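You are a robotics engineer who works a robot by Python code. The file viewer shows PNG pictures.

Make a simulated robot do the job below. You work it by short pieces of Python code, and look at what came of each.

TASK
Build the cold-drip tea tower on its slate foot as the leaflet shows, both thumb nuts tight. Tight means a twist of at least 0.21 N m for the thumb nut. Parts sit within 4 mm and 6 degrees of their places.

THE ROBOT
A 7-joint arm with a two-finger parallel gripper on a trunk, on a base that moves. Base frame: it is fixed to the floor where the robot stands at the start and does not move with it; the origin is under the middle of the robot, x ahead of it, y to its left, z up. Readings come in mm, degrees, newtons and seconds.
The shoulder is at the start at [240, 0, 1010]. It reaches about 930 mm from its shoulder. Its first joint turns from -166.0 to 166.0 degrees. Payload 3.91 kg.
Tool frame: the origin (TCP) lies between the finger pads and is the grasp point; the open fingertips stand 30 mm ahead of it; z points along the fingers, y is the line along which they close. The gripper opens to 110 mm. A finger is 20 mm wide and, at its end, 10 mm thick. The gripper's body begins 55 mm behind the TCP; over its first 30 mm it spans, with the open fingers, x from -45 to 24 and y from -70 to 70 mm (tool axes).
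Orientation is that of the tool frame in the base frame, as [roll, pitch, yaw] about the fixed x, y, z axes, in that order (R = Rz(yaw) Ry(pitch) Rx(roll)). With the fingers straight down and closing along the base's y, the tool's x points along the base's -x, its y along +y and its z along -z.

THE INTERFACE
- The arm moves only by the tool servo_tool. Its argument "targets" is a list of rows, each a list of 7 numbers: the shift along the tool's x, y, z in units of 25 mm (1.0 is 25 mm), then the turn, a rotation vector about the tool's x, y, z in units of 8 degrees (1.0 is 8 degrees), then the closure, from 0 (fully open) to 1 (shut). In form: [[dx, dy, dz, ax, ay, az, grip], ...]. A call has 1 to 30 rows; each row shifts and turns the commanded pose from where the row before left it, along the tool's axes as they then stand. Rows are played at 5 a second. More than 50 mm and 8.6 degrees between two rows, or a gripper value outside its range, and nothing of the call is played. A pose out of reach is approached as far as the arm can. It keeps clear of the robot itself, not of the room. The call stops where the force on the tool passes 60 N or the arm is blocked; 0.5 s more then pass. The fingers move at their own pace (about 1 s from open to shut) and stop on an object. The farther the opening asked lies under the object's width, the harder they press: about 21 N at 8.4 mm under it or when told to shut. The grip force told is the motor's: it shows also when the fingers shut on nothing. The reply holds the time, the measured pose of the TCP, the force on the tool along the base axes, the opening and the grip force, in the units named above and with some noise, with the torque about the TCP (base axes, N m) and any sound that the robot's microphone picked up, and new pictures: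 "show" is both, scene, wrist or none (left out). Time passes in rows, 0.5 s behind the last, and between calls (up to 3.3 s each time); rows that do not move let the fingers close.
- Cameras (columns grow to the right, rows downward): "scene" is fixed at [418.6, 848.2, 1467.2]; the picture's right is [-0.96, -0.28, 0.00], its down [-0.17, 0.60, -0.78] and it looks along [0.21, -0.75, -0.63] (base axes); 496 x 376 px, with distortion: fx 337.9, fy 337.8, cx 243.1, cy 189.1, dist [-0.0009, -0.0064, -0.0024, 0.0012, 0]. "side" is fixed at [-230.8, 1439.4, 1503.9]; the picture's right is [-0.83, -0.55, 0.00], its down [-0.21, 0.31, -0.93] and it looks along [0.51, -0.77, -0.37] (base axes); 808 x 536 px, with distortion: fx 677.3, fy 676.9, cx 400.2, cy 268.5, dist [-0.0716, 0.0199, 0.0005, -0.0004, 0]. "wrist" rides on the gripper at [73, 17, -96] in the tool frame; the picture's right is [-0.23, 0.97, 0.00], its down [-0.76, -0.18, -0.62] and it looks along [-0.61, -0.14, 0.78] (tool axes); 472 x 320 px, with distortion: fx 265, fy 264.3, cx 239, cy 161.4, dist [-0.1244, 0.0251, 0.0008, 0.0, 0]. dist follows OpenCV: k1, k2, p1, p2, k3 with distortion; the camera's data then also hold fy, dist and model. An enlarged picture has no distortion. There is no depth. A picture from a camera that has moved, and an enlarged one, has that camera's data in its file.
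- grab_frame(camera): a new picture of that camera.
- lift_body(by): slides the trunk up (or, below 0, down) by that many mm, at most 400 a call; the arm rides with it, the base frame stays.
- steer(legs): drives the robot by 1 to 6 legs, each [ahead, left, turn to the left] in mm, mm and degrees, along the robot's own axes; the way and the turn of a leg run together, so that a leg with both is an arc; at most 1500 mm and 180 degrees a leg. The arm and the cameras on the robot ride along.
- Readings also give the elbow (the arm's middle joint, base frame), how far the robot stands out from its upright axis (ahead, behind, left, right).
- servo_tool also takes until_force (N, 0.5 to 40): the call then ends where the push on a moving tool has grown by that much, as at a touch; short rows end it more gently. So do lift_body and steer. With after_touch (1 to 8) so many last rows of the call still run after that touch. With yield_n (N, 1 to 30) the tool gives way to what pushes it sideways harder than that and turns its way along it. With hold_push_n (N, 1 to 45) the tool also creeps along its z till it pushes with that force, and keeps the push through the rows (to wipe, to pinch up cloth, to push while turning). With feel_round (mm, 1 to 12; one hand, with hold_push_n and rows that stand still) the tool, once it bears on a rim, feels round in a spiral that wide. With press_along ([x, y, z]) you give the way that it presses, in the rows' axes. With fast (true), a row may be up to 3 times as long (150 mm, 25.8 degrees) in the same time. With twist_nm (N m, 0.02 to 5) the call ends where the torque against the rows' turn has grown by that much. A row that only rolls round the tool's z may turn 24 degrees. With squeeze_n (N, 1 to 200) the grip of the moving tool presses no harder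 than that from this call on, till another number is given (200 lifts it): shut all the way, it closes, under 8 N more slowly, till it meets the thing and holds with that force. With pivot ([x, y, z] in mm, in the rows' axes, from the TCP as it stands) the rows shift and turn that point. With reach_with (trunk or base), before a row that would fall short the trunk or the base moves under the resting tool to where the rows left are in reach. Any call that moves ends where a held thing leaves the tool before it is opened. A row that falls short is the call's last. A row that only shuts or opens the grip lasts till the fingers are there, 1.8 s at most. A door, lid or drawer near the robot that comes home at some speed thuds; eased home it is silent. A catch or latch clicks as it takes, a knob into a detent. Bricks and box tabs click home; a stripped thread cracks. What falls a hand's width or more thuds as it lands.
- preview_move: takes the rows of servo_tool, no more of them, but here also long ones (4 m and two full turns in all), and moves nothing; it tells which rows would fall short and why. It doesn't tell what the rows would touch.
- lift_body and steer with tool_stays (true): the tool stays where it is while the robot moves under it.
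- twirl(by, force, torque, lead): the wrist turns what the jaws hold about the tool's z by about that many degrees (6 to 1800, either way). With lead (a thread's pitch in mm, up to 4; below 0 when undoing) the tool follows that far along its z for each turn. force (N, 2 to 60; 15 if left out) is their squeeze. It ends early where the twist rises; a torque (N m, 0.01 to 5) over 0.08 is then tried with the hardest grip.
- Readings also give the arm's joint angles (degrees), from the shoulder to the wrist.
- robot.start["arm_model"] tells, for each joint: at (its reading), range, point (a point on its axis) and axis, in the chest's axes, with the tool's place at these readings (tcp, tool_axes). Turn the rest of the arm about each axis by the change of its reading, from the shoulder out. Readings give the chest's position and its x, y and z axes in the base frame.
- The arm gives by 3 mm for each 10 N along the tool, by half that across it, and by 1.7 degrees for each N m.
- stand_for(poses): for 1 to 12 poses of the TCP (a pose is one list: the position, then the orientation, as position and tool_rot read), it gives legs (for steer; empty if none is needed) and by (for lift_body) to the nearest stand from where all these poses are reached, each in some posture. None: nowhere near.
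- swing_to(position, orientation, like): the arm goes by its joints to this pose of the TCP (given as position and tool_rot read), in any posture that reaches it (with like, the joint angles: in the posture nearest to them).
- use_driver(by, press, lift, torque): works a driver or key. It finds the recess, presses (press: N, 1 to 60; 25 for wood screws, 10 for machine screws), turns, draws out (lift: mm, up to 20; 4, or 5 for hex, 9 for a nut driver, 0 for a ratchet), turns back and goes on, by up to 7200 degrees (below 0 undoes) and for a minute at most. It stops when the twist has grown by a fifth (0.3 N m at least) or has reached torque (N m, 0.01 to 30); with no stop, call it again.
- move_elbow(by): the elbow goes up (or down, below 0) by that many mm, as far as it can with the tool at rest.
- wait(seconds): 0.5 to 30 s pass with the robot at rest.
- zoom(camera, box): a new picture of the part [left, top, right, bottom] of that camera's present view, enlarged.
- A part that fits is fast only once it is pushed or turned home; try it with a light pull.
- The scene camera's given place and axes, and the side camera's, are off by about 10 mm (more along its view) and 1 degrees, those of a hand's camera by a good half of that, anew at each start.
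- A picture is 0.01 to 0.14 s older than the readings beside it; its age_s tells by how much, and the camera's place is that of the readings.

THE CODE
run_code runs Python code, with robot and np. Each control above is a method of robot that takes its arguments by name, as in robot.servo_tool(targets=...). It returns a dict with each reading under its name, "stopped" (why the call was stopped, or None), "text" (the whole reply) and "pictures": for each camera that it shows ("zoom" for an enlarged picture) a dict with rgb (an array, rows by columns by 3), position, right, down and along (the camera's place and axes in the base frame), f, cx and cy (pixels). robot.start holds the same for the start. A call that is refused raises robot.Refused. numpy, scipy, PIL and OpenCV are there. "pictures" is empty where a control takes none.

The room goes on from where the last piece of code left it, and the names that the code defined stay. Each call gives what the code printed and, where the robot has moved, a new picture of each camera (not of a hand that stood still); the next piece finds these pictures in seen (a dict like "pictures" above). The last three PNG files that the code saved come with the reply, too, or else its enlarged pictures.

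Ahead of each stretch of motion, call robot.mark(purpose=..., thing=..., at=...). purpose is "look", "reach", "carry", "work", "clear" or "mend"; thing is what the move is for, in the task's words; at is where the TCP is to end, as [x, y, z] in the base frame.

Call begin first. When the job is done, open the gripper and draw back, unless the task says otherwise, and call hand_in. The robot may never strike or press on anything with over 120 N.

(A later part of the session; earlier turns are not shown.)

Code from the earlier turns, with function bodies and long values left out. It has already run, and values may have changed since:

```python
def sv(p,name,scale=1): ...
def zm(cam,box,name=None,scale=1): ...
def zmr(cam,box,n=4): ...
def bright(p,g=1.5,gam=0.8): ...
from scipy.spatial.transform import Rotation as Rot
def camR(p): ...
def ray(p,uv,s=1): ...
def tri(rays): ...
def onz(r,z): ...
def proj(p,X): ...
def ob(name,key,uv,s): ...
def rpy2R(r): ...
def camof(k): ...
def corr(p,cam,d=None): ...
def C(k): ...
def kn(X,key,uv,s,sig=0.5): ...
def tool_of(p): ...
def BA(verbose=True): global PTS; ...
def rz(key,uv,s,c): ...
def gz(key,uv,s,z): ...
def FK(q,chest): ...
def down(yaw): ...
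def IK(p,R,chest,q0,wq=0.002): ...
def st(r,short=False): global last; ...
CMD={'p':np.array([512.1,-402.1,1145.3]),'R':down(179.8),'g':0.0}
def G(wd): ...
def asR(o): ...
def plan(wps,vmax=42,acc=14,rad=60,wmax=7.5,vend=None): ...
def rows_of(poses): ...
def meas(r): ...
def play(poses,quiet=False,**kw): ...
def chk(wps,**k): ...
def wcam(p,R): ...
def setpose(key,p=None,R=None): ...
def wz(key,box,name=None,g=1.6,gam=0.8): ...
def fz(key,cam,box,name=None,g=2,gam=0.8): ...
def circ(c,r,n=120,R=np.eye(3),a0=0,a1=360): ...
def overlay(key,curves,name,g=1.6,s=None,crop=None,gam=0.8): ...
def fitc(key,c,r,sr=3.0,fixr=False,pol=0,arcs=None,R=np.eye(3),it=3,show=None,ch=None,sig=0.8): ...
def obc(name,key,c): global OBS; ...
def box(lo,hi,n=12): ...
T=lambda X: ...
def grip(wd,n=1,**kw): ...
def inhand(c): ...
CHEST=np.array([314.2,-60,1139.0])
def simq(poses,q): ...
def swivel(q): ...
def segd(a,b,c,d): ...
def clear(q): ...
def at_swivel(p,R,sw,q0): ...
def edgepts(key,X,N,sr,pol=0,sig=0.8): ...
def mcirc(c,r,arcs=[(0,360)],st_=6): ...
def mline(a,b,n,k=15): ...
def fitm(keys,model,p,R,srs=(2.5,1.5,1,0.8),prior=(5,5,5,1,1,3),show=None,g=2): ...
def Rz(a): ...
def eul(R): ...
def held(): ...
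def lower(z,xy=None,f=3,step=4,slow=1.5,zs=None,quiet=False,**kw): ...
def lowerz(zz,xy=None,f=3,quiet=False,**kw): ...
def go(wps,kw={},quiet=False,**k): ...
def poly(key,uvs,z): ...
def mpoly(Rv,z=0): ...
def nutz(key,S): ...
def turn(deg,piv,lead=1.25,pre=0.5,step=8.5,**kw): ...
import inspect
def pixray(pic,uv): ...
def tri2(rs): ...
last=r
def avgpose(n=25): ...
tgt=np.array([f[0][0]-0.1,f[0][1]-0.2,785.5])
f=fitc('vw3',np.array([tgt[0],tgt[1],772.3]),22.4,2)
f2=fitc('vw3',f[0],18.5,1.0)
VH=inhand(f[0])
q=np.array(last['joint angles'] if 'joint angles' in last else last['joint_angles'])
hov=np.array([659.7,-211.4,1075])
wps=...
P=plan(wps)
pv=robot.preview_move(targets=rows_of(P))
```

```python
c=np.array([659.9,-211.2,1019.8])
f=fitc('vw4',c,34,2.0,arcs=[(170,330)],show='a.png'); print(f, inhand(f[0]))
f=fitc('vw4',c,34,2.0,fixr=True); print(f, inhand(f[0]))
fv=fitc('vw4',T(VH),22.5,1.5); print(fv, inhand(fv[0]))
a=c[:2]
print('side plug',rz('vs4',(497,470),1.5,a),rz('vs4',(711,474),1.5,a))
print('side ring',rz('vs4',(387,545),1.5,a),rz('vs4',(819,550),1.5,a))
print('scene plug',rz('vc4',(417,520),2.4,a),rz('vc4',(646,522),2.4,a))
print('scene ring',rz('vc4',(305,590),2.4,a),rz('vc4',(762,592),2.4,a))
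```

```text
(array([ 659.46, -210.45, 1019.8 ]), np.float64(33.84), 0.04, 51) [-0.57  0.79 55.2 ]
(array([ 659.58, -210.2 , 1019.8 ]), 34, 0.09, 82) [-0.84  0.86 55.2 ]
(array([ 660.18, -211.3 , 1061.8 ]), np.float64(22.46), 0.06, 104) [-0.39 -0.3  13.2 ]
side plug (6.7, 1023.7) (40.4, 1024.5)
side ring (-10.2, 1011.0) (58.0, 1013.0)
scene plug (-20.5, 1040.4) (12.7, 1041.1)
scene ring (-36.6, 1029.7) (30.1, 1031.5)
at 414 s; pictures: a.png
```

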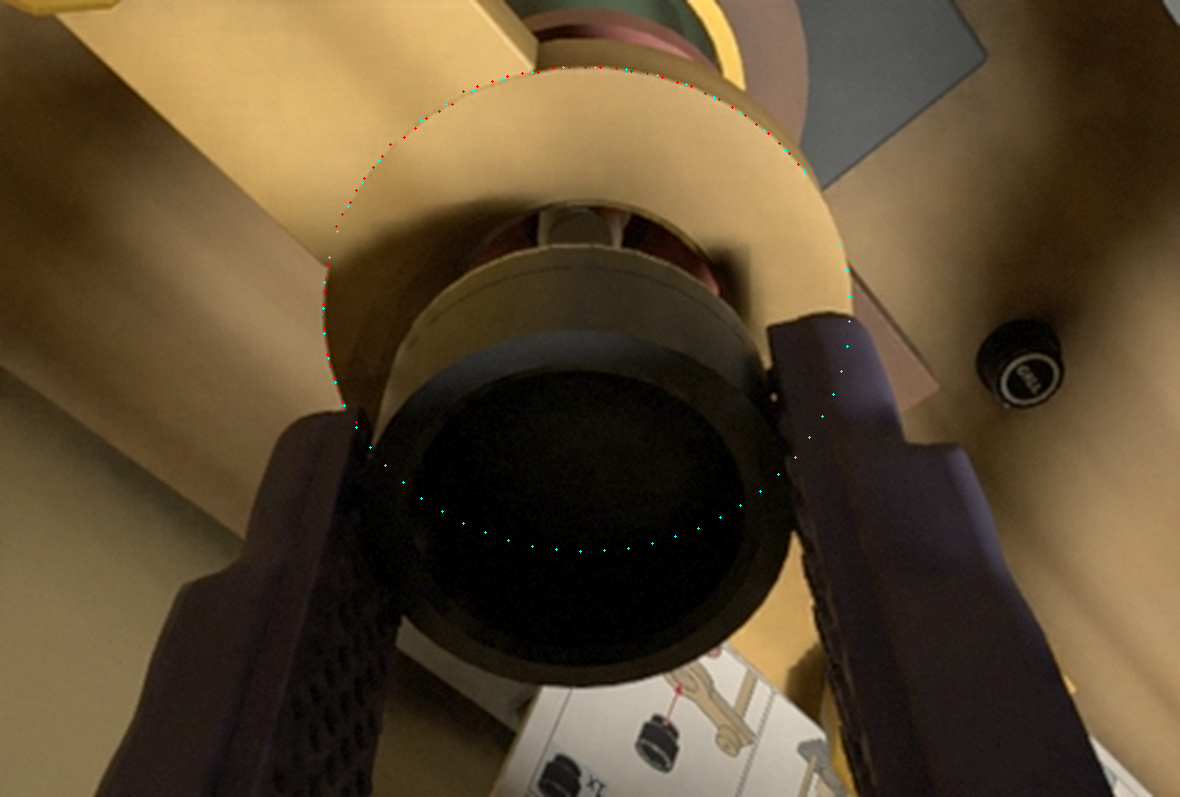

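```python
xy=CMD['p'][:2]+[-0.85,0.95]
r=lowerz([1071,1068,1066,1064,1061,1058,1056,1055,1054,1053,1052,1051,1050],xy=xy,f=3)
print(CMD['p'])
fz('vs5','side',[440,150,490,195],'b.png')
```

```text
time_s: 416.9
position: [658.9, -210.8, 1053.6]
tool_rot: [179.9, -0.1, -129.8]
ft_force: [-0.1, -0.1, 1.0]
wrist_torque: [-0.01, 0.0, -0.02]
gripper_width: 43.8
grasp_force: 21.4
joint angles: [-43.5, 106.7, 71.2, 140.1, 65.0, 88.6, 30.5]
elbow: [683.7, 151.1, 1252.0]
joints allow a turn about the tool's z of: [150.0, -210.0]
trunk travel left (down, up): [-652.0, 30.0]
robot x, y, heading: [171.2, -59.3, 0.1]
stands out: [584.0, 340.0, 340.0, 340.0]
chest position: [313.9, -59.5, 1137.2]
chest axes: [[1.0, -0.0015, 0.0001], [0.0015, 1.0, 0.0], [-0.0001, 0.0, 1.0]]
stopped in row 12: the force on the tool changed by as much as was asked; the commanded pose now lies on the row's line, as far along as the tool got
  err [ 0.  -0.3  0.5]
[ 658.85 -210.45 1053.1 ]
at 417 s; pictures: scene, wrist, side, b.png
```

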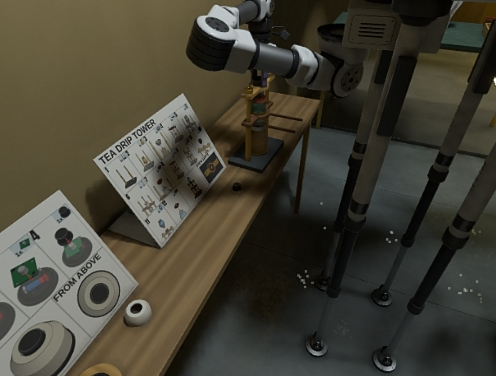

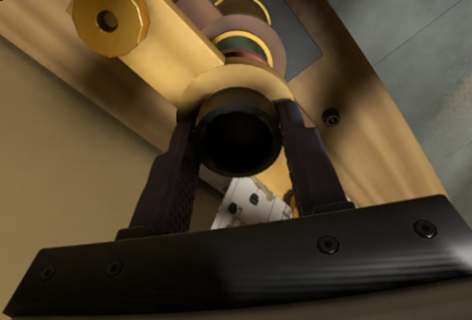

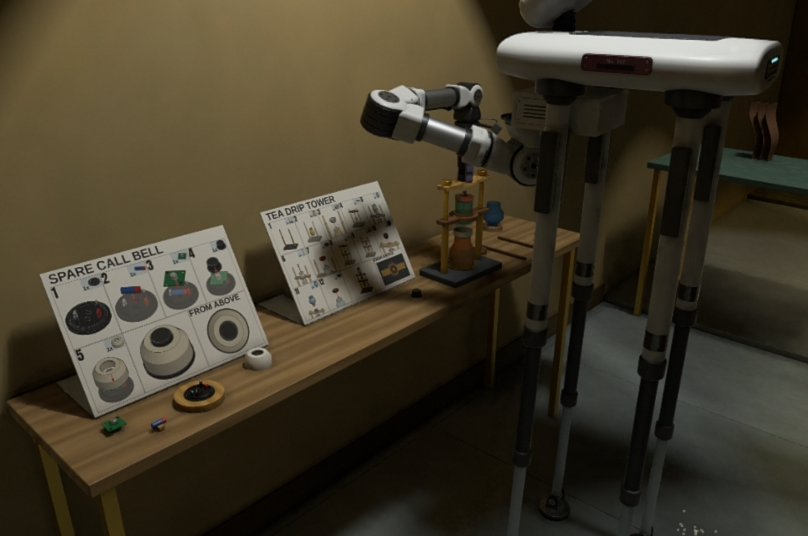

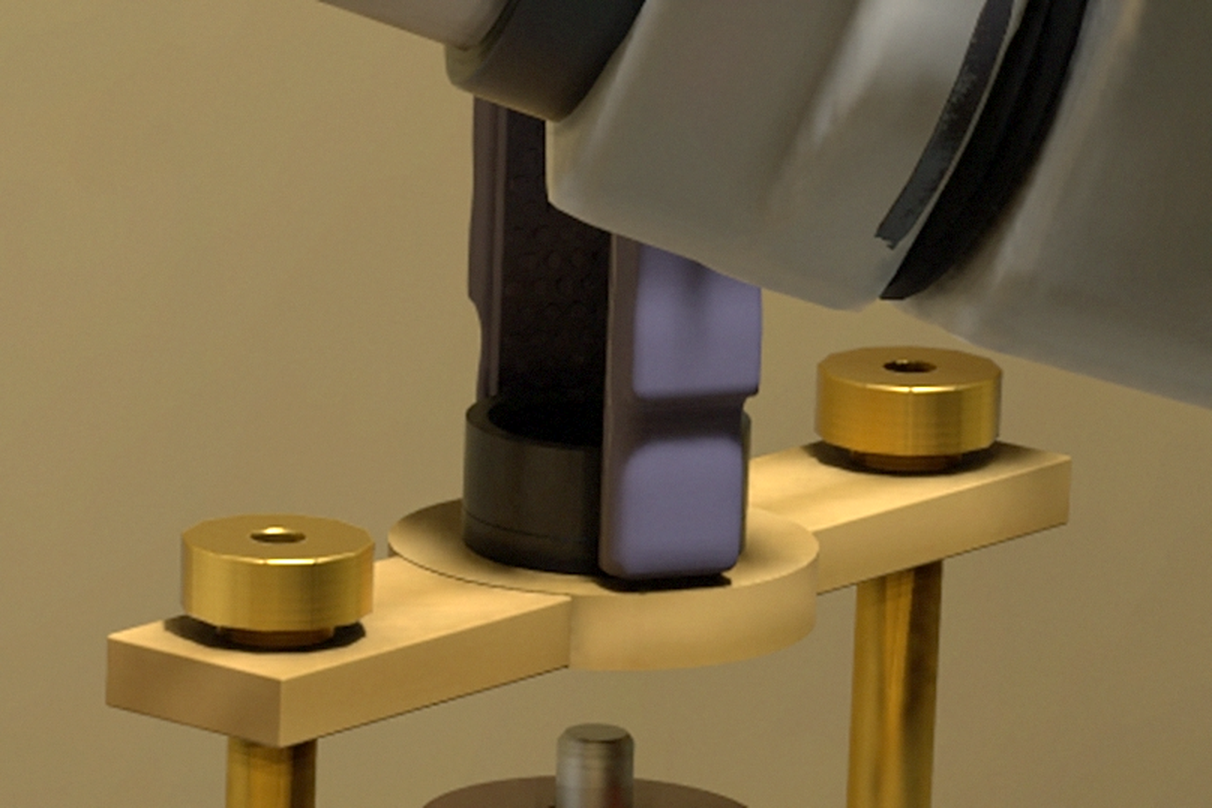

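```python
am=robot.start['arm_model']
print(am)
print([k for k in last])
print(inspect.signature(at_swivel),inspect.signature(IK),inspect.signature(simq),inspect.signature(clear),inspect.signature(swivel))
import dis
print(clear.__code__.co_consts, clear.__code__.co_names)
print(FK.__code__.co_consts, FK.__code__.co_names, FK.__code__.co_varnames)
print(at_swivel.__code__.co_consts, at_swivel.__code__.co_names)
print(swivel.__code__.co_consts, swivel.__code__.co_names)
```

```text
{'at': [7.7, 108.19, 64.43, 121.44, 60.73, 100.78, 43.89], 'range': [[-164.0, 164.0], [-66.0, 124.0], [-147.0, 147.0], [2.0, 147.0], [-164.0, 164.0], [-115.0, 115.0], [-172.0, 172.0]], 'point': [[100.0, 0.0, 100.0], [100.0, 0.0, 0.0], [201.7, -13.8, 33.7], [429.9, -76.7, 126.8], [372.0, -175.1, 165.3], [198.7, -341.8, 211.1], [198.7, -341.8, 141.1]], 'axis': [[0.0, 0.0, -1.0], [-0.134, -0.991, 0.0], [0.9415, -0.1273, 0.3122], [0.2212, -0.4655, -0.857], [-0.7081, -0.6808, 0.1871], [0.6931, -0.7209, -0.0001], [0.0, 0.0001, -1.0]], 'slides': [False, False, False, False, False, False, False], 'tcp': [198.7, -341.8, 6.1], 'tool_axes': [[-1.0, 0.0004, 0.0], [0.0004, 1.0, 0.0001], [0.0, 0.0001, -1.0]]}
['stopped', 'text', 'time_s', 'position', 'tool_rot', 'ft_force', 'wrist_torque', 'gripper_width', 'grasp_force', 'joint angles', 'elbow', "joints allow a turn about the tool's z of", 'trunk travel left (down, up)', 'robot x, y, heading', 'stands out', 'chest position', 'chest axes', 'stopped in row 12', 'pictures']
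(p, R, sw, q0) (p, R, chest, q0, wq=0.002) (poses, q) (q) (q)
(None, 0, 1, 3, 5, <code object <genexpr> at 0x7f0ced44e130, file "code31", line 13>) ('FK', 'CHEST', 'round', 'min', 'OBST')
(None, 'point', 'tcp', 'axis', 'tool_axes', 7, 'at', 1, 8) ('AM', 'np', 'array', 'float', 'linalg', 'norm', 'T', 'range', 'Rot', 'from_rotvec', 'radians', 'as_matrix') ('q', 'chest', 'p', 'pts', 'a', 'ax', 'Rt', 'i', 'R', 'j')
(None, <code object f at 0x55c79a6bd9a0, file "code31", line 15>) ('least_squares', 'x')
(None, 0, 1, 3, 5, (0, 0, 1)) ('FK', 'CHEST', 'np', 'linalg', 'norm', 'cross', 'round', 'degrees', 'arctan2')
at 417 s; pictures: none, as the robot has not moved
```

```python
CHEST_now=np.array(last['chest position']); print(CHEST, CHEST_now)
out=FK(np.array(last['joint angles']),CHEST); print(type(out),len(out)); print([np.round(o,1) for o in out])
```

```text
[ 314.2  -60.  1139. ] [ 313.9  -59.5 1137.2]
<class 'tuple'> 3
[array([[ 414.2,  -60. , 1239. ],
       [ 414.2,  -60. , 1139. ],
       [ 489.3,   11.2, 1170. ],
       [ 684.9,  150.9, 1253.3],
       [ 698.2,   31.7, 1265.6],
       [ 659.6, -209.9, 1260.1],
       [ 659.5, -210. , 1190.1],
       [ 659.2, -210.3, 1055.1]]), array([[-0.6, -0.8, -0. ],
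       [-0.8,  0.6, -0. ],
       [ 0. ,  0. , -1. ]]), array([[ 0. ,  0. , -1. ],
       [ 0.7, -0.7,  0. ],
       [ 0.7,  0.7,  0.3],
       [ 0.4, -0. , -0.9],
       [-0.2, -1. , -0. ],
       [ 1. , -0.2, -0. ],
       [-0. , -0. , -1. ]])]
at 417 s; pictures: none, as the robot has not moved
```

```python
CHEST=np.array([314.0,-59.5,1137.3])
def seg_pts(a,b,n=25): return a+(b-a)*np.linspace(0,1,n)[:,None]
uP=np.array([np.cos(np.radians(79.32)),np.sin(np.radians(79.32)),0]); A0=np.array([659.9,-211.2,0])
def tower_spheres(globe):
    S=[]
    for s in np.linspace(-88,88,12): S.append((*(A0+uP*s+[0,0,1013]),19))
    for s in (-78,78):
        S.append((*(A0+uP*s+[0,0,1027]),17))
        for z in range(760,1020,12): S.append((*(A0+uP*s+[0,0,z]),8))
    for s in np.linspace(-90,90,12): S.append((*(A0+uP*s+[0,0,914]),19))
    for z in range(780,990,15): S.append((*(A0+[0,0,z]),42))
    S.append((*(A0+[0,0,1010]),35)); S.append((*(A0+[0,0,1026]),26))
    if globe:
        for z,r_ in ((1055,30),(1070,39),(1085,39),(1100,32),(1108,28)): S.append((*(A0+[0,0,z]),r_))
    return np.array(S)
def body(q):
    pts,R,ax=FK(np.array(q,float),CHEST)
    S_,E,W,TCP=pts[1],pts[3],pts[5],pts[7]
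    B=[]
    for p in seg_pts(S_,E): B.append((*p,52,0))
    B.append((*E,68,1))
    for p in seg_pts(E,pts[4],6): B.append((*p,55,2))
    for p in seg_pts(pts[4],W): B.append((*p,42,2))
    B.append((*W,55,3))
    for p in seg_pts(W,TCP-R[:,2]*95,8): B.append((*p,48,4))
    for y in (-55,-25,0,25,55):
        for x in (-25,5): B.append((*(TCP+R@np.array([x,y,-72])),26,4))
    for x in (55,85): B.append((*(TCP+R@np.array([x,17,-108])),26,5))
    return np.array(B)
def clr(q,globe=False):
    B=body(q);S=tower_spheres(globe)
    D=np.linalg.norm(B[:,None,:3]-S[None,:,:3],axis=2)-B[:,None,3]-S[None,:,3]
    i,j=np.unravel_index(D.argmin(),D.shape)
    wallx=884+(B[:,1]+507)*(16/124)
    return round(D.min()),int(B[i,4]),round((wallx-B[:,0]-B[:,3]).min())
def tilt(yaw,t): return down(yaw)@Rot.from_rotvec([0,np.radians(t),0]).as_matrix()
print(np.round(tilt(180,25),2))
q0=np.array(last['joint angles'])
qg=np.array([25,90,80,45,80,85,40.])
for z in (900,850):
  for sw in (0,10,20,30,40):
    qq=at_swivel(np.array([768.6,-630.7,z]),down(190),sw,qg); print('globe',z,sw,np.round(qq),clr(qq))
ql=np.array([0,90,80,100,80,85,40.])
for yaw in (150,170,190):
  for t in (0,20,30):
    s=''
    for sw in (0,10,20,30,40):
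        qq=at_swivel(np.array([695.7,-386.5,780]),tilt(yaw,t),sw,ql); s+=' %s'%(clr(qq,True),)
    print('lid',yaw,t,s,np.round(qq))
```

```text
[[-0.91  0.   -0.42]
 [ 0.    1.    0.  ]
 [ 0.42  0.   -0.91]]
globe 900 0 [31. 88. 91. 54. 91. 88. 85.] (24, 0, 33)
globe 900 10 [ 32.  92. 100.  54.  82.  83.  85.] (42, 0, 33)
globe 900 20 [ 33.  96. 109.  54.  73.  79.  86.] (60, 0, 33)
globe 900 30 [ 35. 101. 118.  54.  64.  74.  88.] (77, 0, 33)
globe 900 40 [ 37. 104. 128.  54.  54.  70.  90.] (93, 0, 33)
globe 850 0 [32. 84. 93. 52. 93. 84. 85.] (3, 1, 33)
globe 850 10 [ 32.  88. 102.  52.  84.  79.  86.] (21, 1, 33)
globe 850 20 [ 34.  92. 111.  52.  75.  75.  86.] (38, 1, 33)
globe 850 30 [ 36.  96. 120.  52.  66.  71.  88.] (54, 1, 33)
globe 850 40 [ 38. 100. 129.  52.  56.  67.  90.] (70, 1, 33)
lid 150 0  (-4, 5, 108) (-4, 5, 100) (-4, 5, 97) (-4, 5, 100) (-4, 5, 107) [  7. 109. 130. 113.  85.  46.  99.]
lid 150 20  (11, 5, 84) (11, 5, 78) (11, 5, 76) (11, 5, 78) (11, 5, 83) [ 10. 105. 131.  98.  56.  58. 126.]
lid 150 30  (-2, 0, 53) (15, 0, 53) (28, 0, 53) (25, 0, 53) (22, 0, 53) [ 12. 102. 132.  90.  46.  67. 134.]
lid 170 0  (9, 2, 108) (16, 2, 100) (14, 2, 97) (16, 2, 100) (20, 2, 107) [  7. 109. 130. 113.  85.  46.  79.]
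lid 170 20  (19, 5, 78) (19, 5, 78) (19, 5, 75) (19, 5, 76) (19, 5, 78) [  6. 105. 131. 100.  53.  52. 110.]
lid 170 30  (17, 0, 46) (31, 5, 46) (31, 5, 46) (31, 5, 46) (31, 5, 46) [  7. 102. 132.  93.  41.  59. 121.]
lid 190 0  (9, 2, 108) (16, 2, 100) (14, 2, 97) (16, 2, 100) (20, 2, 107) [  7. 109. 130. 113.  85.  46.  59.]
lid 190 20  (33, 5, 81) (33, 5, 81) (33, 5, 78) (33, 5, 78) (33, 5, 81) [  3. 106. 131. 104.  53.  44.  92.]
lid 190 30  (35, 5, 50) (35, 5, 50) (35, 5, 50) (35, 5, 50) (35, 5, 50) [  2. 103. 132.  98.  39.  49. 107.]
at 417 s; pictures: none, as the robot has not moved
```

```python
p0=CMD['p'].copy()
wps=[([p0[0],p0[1],1092],None,62),([715,-340,1092],215,68),([762,-590,1010],195,72),([768.6,-630.7,950],190,72),([768.6,-630.7,905],190,72)]
P=plan(wps)
qq=np.array(last['joint angles'])
for a in P:
    qq=at_swivel(a[0],a[1],0,qq); print(np.round(a[0]),clr(qq),end='; ')
print(); print(robot.preview_move(targets=rows_of(P))['text'])
```

```text
[ 659. -211. 1061.] (55, 4, 177); [ 662. -219. 1079.] (73, 4, 173); [ 674. -245. 1090.] (85, 4, 158); [ 690. -282. 1092.] (87, 4, 139); [ 705. -320. 1090.] (94, 4, 120); [ 717. -358. 1084.] (94, 4, 105); [ 726. -396. 1074.] (100, 4, 93); [ 733. -434. 1061.] (98, 0, 82); [ 740. -472. 1049.] (87, 0, 72); [ 747. -510. 1036.] (79, 0, 62); [ 754. -548. 1024.] (76, 0, 52); [ 761. -583. 1006.] (64, 0, 43); [ 765. -612.  978.] (52, 0, 37); [ 768. -625.  948.] (41, 0, 34); [ 768. -630.  925.] (33, 0, 33); [ 769. -631.  911.] (28, 0, 33); [ 769. -631.  905.] (26, 0, 33); 
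every row is in reach
at 417 s; pictures: scene, wrist, side
```

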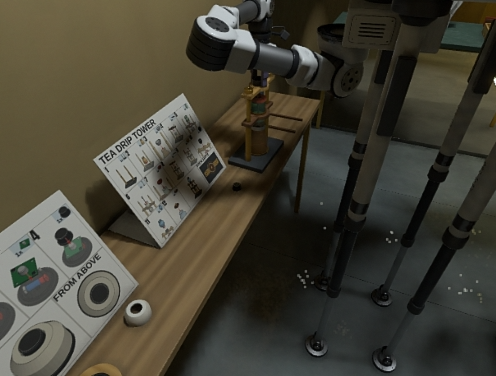

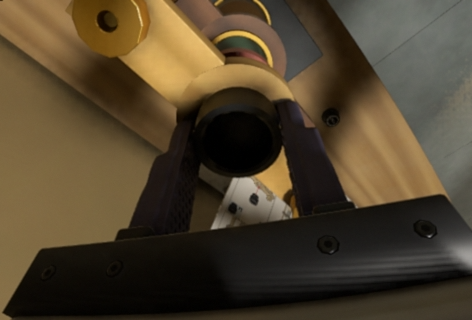

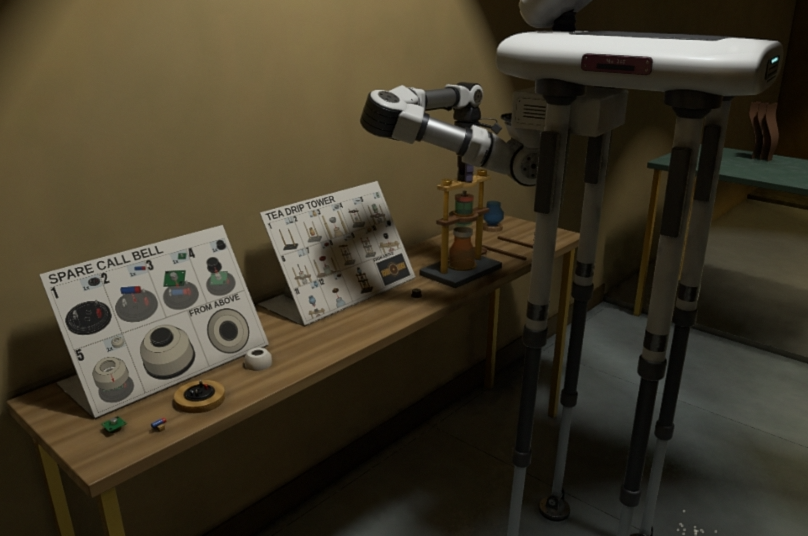

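```python
robot.mark(purpose='clear',thing='valve',at=[p0[0],p0[1],1095])
r=grip(62)
robot.mark(purpose='reach',thing='globe',at=[768.6,-630.7,850])
wps=[([p0[0],p0[1],1102],None,62),([715,-340,1098],215,68),([762,-590,1010],195,72),([768.6,-630.7,955],190,72),([768.6,-630.7,912],190,72)]
r=go(wps)
q=np.array(last['joint angles']); print(swivel(q),clr(q))
wz('gw1',[170,20,310,150],'a.png',1.8)
fz('vs6','side',[440,150,490,195],'b.png')
```

```text
[658.9, -210.8, 1053.5] [179.9, -0.1, -129.8] F [0.2, 0.1, 0.5] T [0.01, 0.0, -0.01] w 62.1 0.0 stopped: None
  err [ 0.  -0.3  0.4] [-0.01  0.14  0.2 ]
time_s: 421.3
position: [769.4, -631.7, 912.1]
tool_rot: [-179.8, -0.1, -169.8]
ft_force: [0.0, 0.4, 0.2]
wrist_torque: [0.01, -0.01, 0.02]
gripper_width: 72.5
grasp_force: 0.0
joint angles: [30.9, 92.1, 97.9, 54.7, 83.6, 84.5, 84.6]
elbow: [704.1, -274.5, 1146.1]
joints allow a turn about the tool's z of: [80.0, -260.0]
trunk travel left (down, up): [-652.0, 30.0]
robot x, y, heading: [171.2, -59.3, 0.1]
stands out: [644.0, 340.0, 340.0, 629.0]
chest position: [314.0, -59.5, 1137.2]
chest axes: [[1.0, -0.0015, 0.0], [0.0015, 1.0, 0.0], [0.0, 0.0, 1.0]]
  err [ 0.8 -1.   0.1] [-0.21  0.06  0.2 ]
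8.0 (42, 0, 31)
gw1 reading-cmd [ 1.4  1.  -0.4]
at 421 s; pictures: scene, wrist, side, a.png, b.png
```

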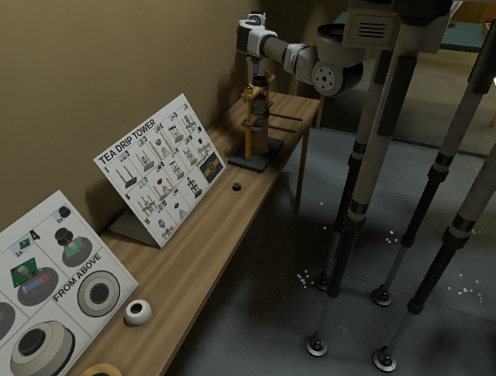

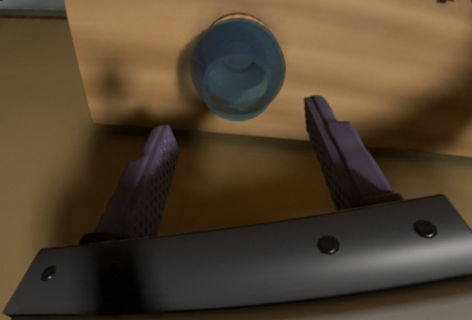

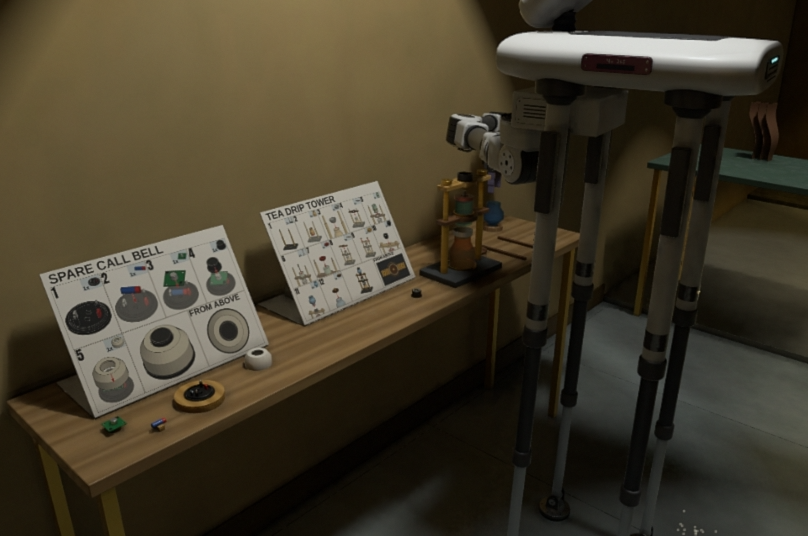

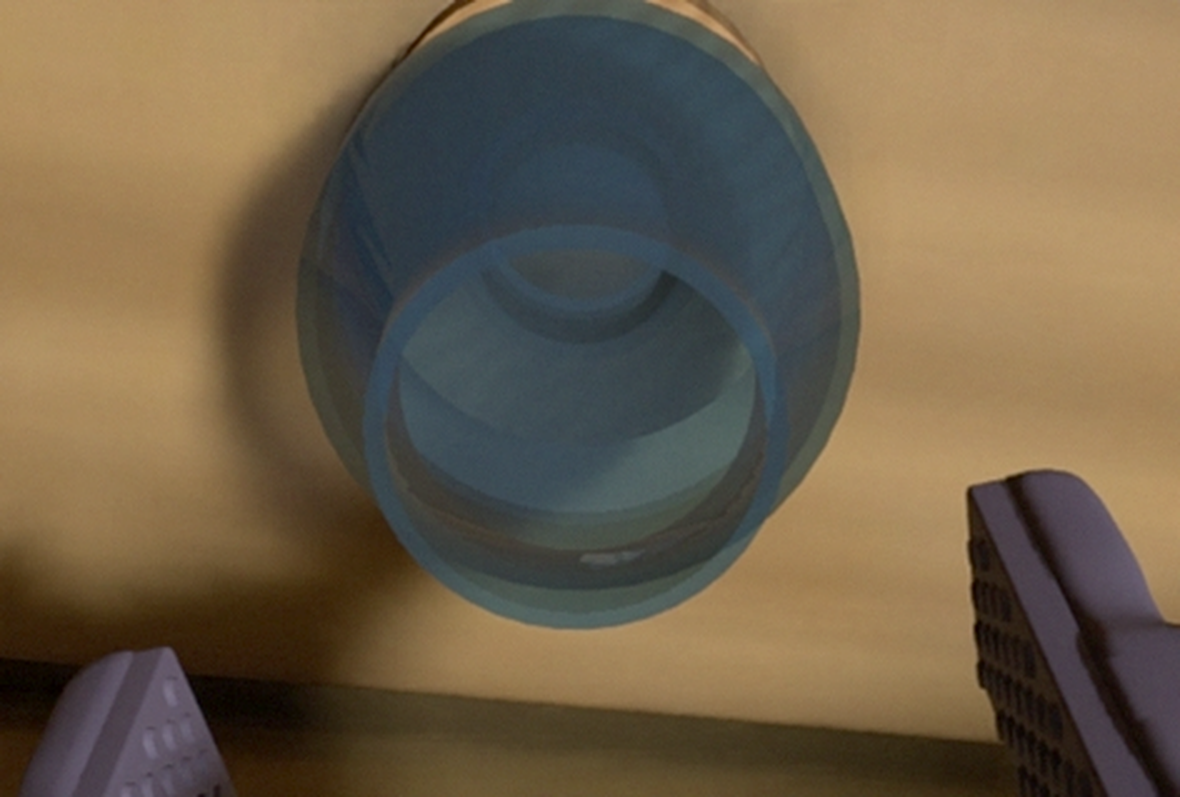

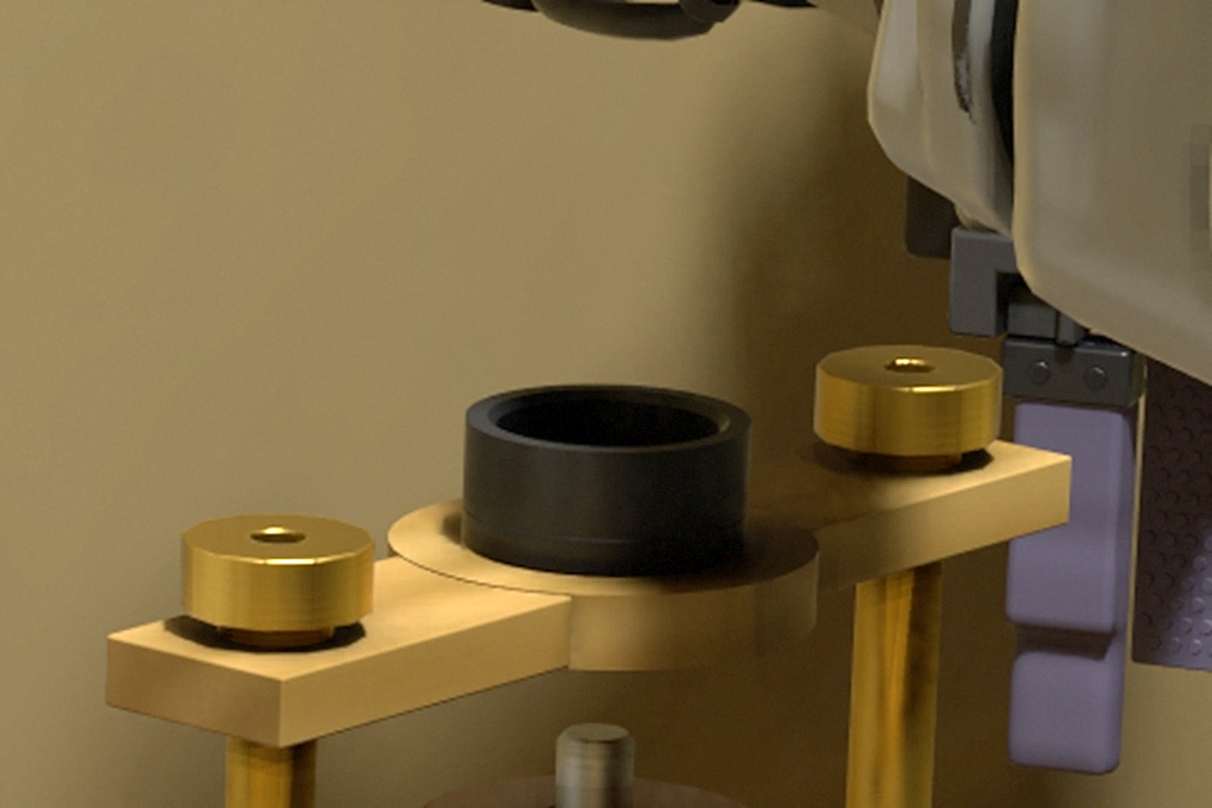

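```python
for z in (833,835,837):
    f=fitc('gw1',np.array([769.5,-630.7,z]),25,2.5,arcs=[(-70,70),(130,230)],show='a.png'); print(z,f,inhand(f[0]))
fz('gs1','side',[478,185,518,238],'b.png')
fz('el1','side',[435,105,525,195],'c.png')
```

```text
833 (array([ 768.88, -631.06,  833.  ]), np.float64(25.18), 0.04, 79) [-0.21 -0.4  79.  ]
835 (array([ 768.01, -631.01,  835.  ]), np.float64(24.89), 0.04, 79) [ 0.63 -0.2  77.  ]
837 (array([ 767.13, -630.96,  837.  ]), np.float64(24.6), 0.04, 79) [ 1.49 -0.   75.  ]
at 421 s; pictures: a.png, b.png, c.png
```

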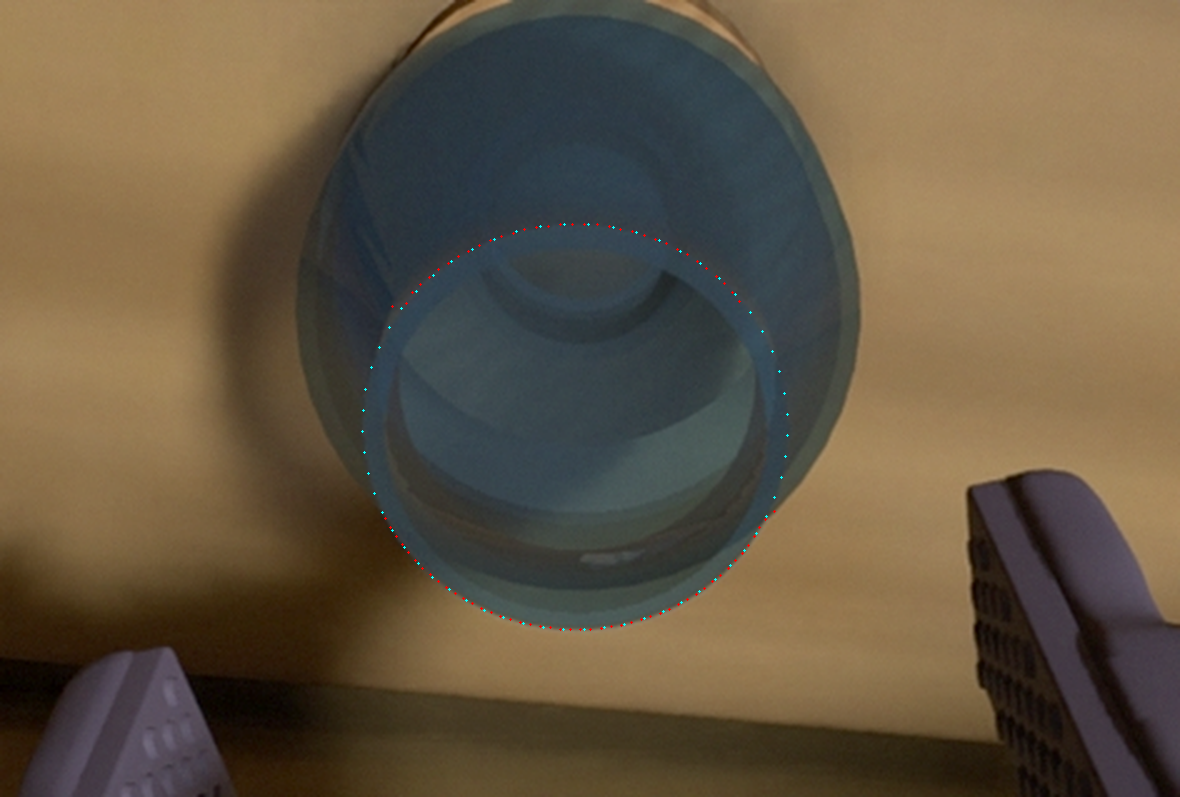

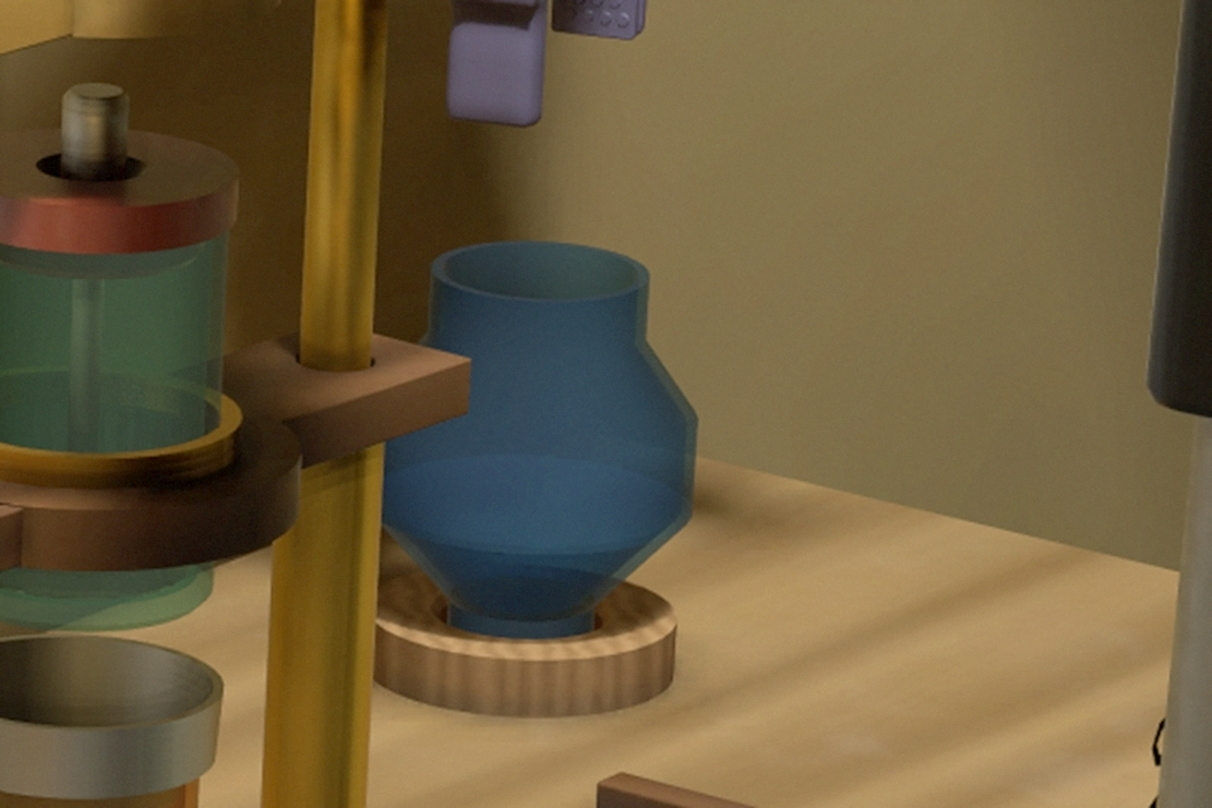

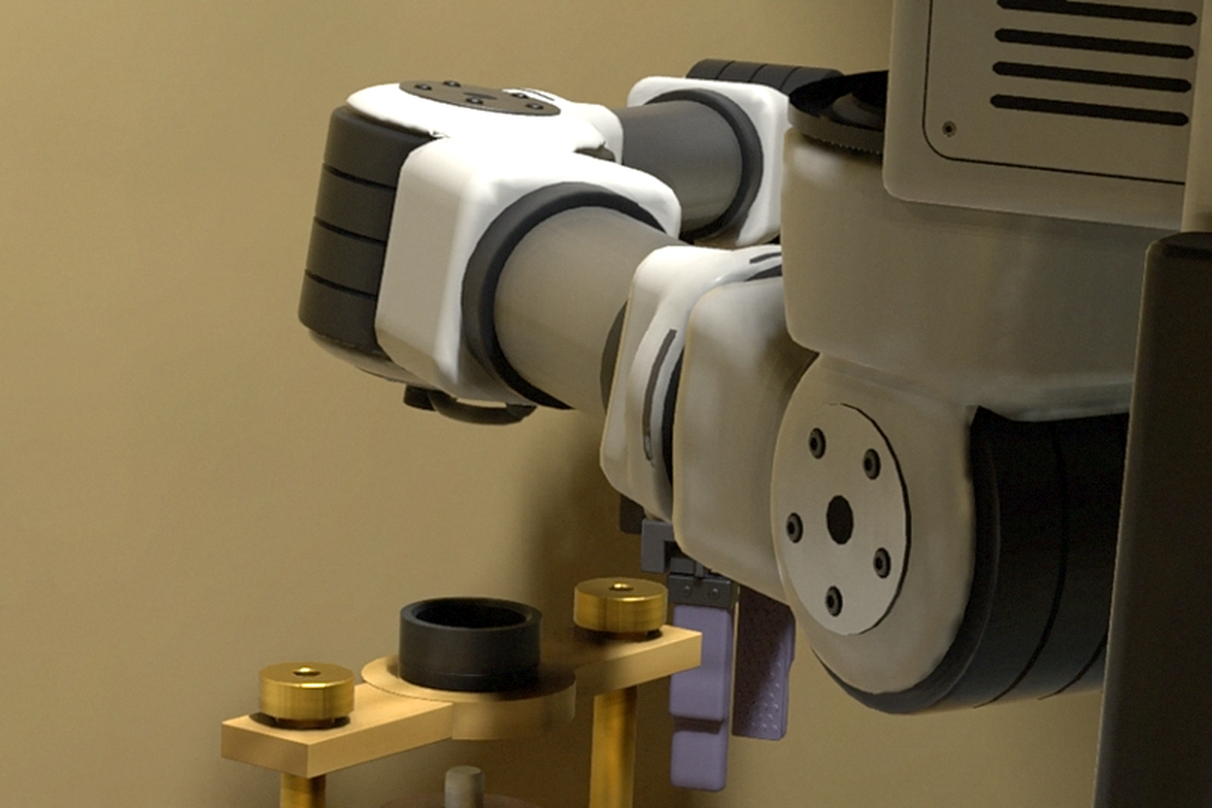

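```python
tgt=np.array([768.0,-630.9,851.0])
r=go([(tgt,None,66)],vmax=110)
q=np.array(last['joint angles']); print(swivel(q),clr(q))
wz('gw2',[160,55,320,210],'a.png',2.0)
for z in (834,835,836):
    f=fitc('gw2',np.array([768,-631,z]),25,2.0,arcs=[(-60,60),(140,230)]); print(z,f,inhand(f[0]))
fz('gs2','side',[478,185,518,238],'b.png')
fz('el2','side',[435,105,525,195],'c.png')
```

```text
time_s: 422.9
position: [769.7, -630.8, 850.8]
tool_rot: [-179.9, -0.1, -169.8]
ft_force: [-0.8, -0.3, 0.8]
wrist_torque: [0.0, 0.03, -0.01]
gripper_width: 66.4
grasp_force: 0.0
joint angles: [32.0, 87.3, 100.2, 52.5, 85.9, 80.1, 85.3]
elbow: [696.0, -280.2, 1116.1]
joints allow a turn about the tool's z of: [80.0, -260.0]
trunk travel left (down, up): [-652.0, 30.0]
robot x, y, heading: [171.2, -59.3, 0.1]
stands out: [643.0, 340.0, 340.0, 630.0]
chest position: [313.9, -59.5, 1137.2]
chest axes: [[1.0, -0.0015, 0.0], [0.0015, 1.0, 0.0], [0.0, 0.0, 1.0]]
  err [ 1.7  0.1 -0.2] [-0.12  0.08  0.2 ]
8.0 (18, 1, 31)
gw2 reading-cmd [ 1.3  0.9 -1.3]
834 (array([ 768.14, -631.41,  834.  ]), np.float64(25.13), 0.04, 69) [-0.05 -0.53 17.  ]
835 (array([ 767.46, -631.38,  835.  ]), np.float64(24.91), 0.04, 69) [ 0.62 -0.38 16.  ]
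836 (array([ 766.78, -631.34,  836.  ]), np.float64(24.68), 0.04, 69) [ 1.28 -0.22 15.  ]
at 423 s; pictures: scene, wrist, side, a.png, b.png, c.png
```

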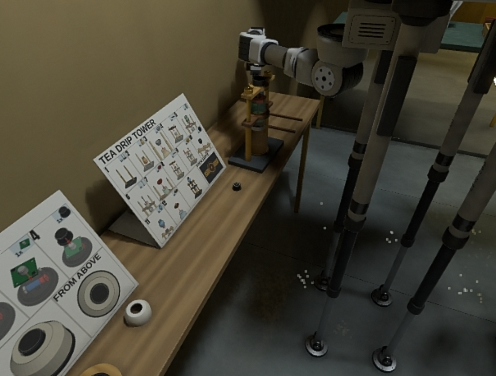

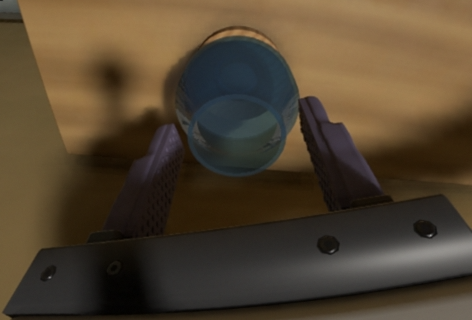

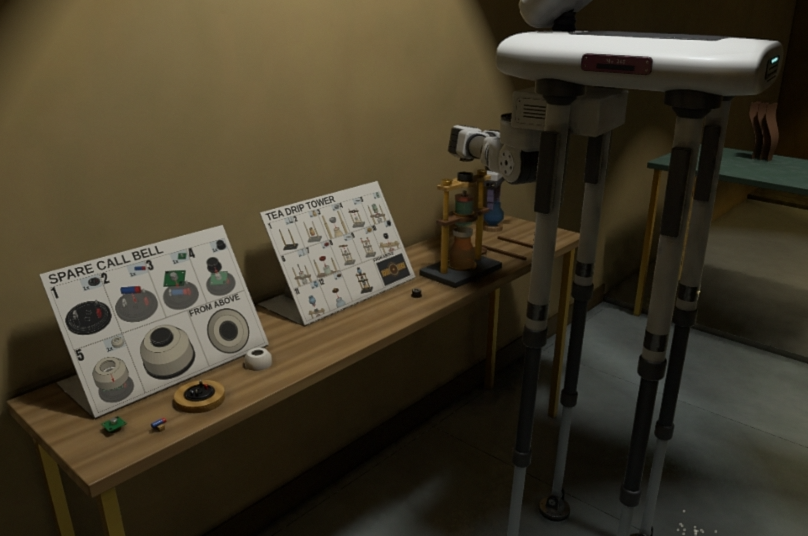

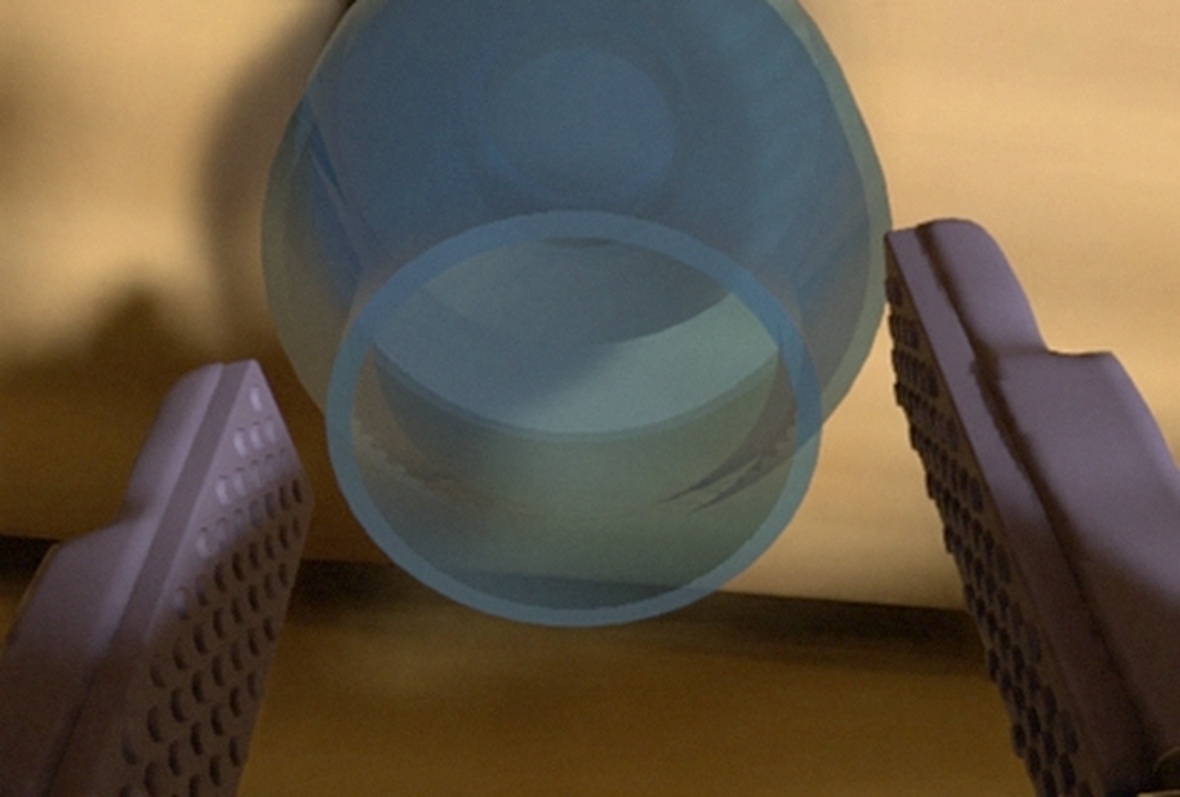

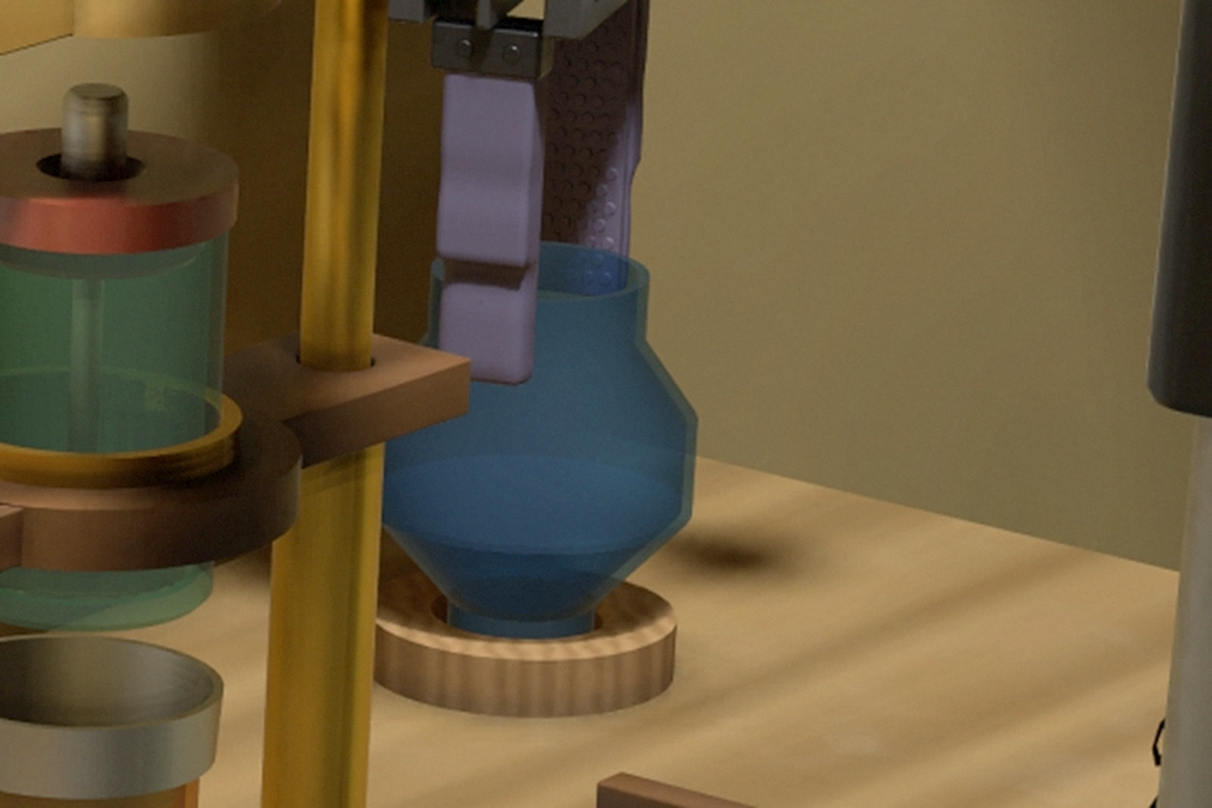

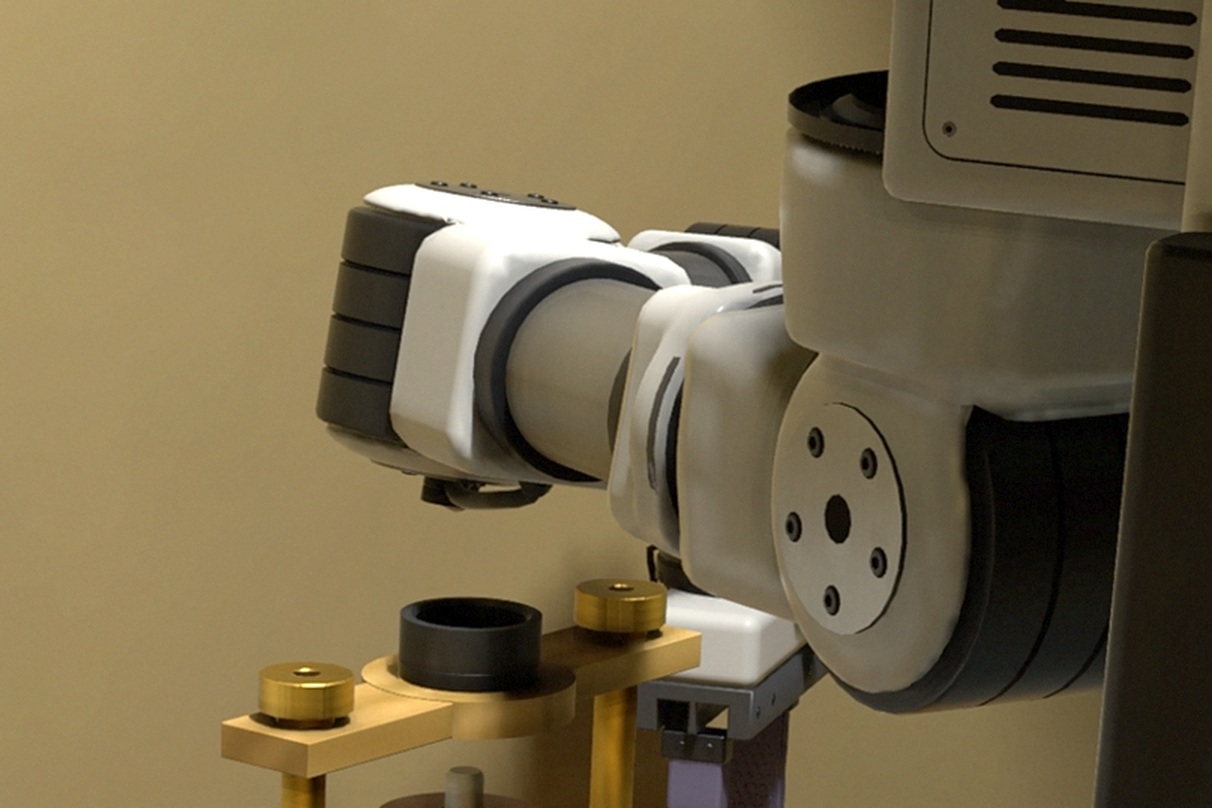

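```python
r=grip(38)
wz('gw3',[160,20,320,190],'a.png',2.0)
for z in (834.5,):
    f=fitc('gw3',np.array([768,-631,z]),25,2.0,arcs=[(-60,60),(140,230)]); print(z,f,inhand(f[0]))
GH=inhand(f[0])
fz('gs3','side',[478,185,518,238],'b.png')
hov=np.array([659.3,-210.9,1161])
wps=[([768.0,-630.9,905],None,None),([760,-590,1010],None,None),([720,-400,1160],None,None),([690,-290,1185],None,None),([660,-213,1183],None,None),(hov,None,None)]
for yaw in (190,230):
  for sw in (-10,0,10,20):
    qq=at_swivel(hov+[0,0,20],down(yaw),sw,np.array([-40,110,60,134,60,100,31.])); print(yaw,sw,np.round(qq))
```

```text
[769.7, -630.8, 850.9] [-179.9, -0.1, -169.8] F [-0.4, -0.4, 1.1] T [-0.01, 0.0, 0.01] w 49.4 20.4 stopped: None
  err [ 1.7  0.1 -0.1] [-0.12  0.08  0.2 ]
gw3 reading-cmd [ 1.2  0.8 -1.2]
834.5 (array([ 767.73, -631.24,  834.5 ]), np.float64(25.01), 0.03, 69) [ 0.32 -0.29 16.5 ]
190 -10 [-32. 100.  49. 128.  55. 114.  63.]
190 0 [-38. 107.  52. 128.  52. 107.  69.]
190 10 [-44. 114.  55. 128.  49. 100.  75.]
190 20 [-49. 121.  56. 128.  45.  93.  81.]
230 -10 [-32. 100.  49. 128.  55. 114.  23.]
230 0 [-38. 107.  52. 128.  52. 107.  29.]
230 10 [-44. 114.  55. 128.  49. 100.  35.]
230 20 [-49. 121.  56. 128.  45.  93.  41.]
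at 424 s; pictures: scene, wrist, side, a.png, b.png
```

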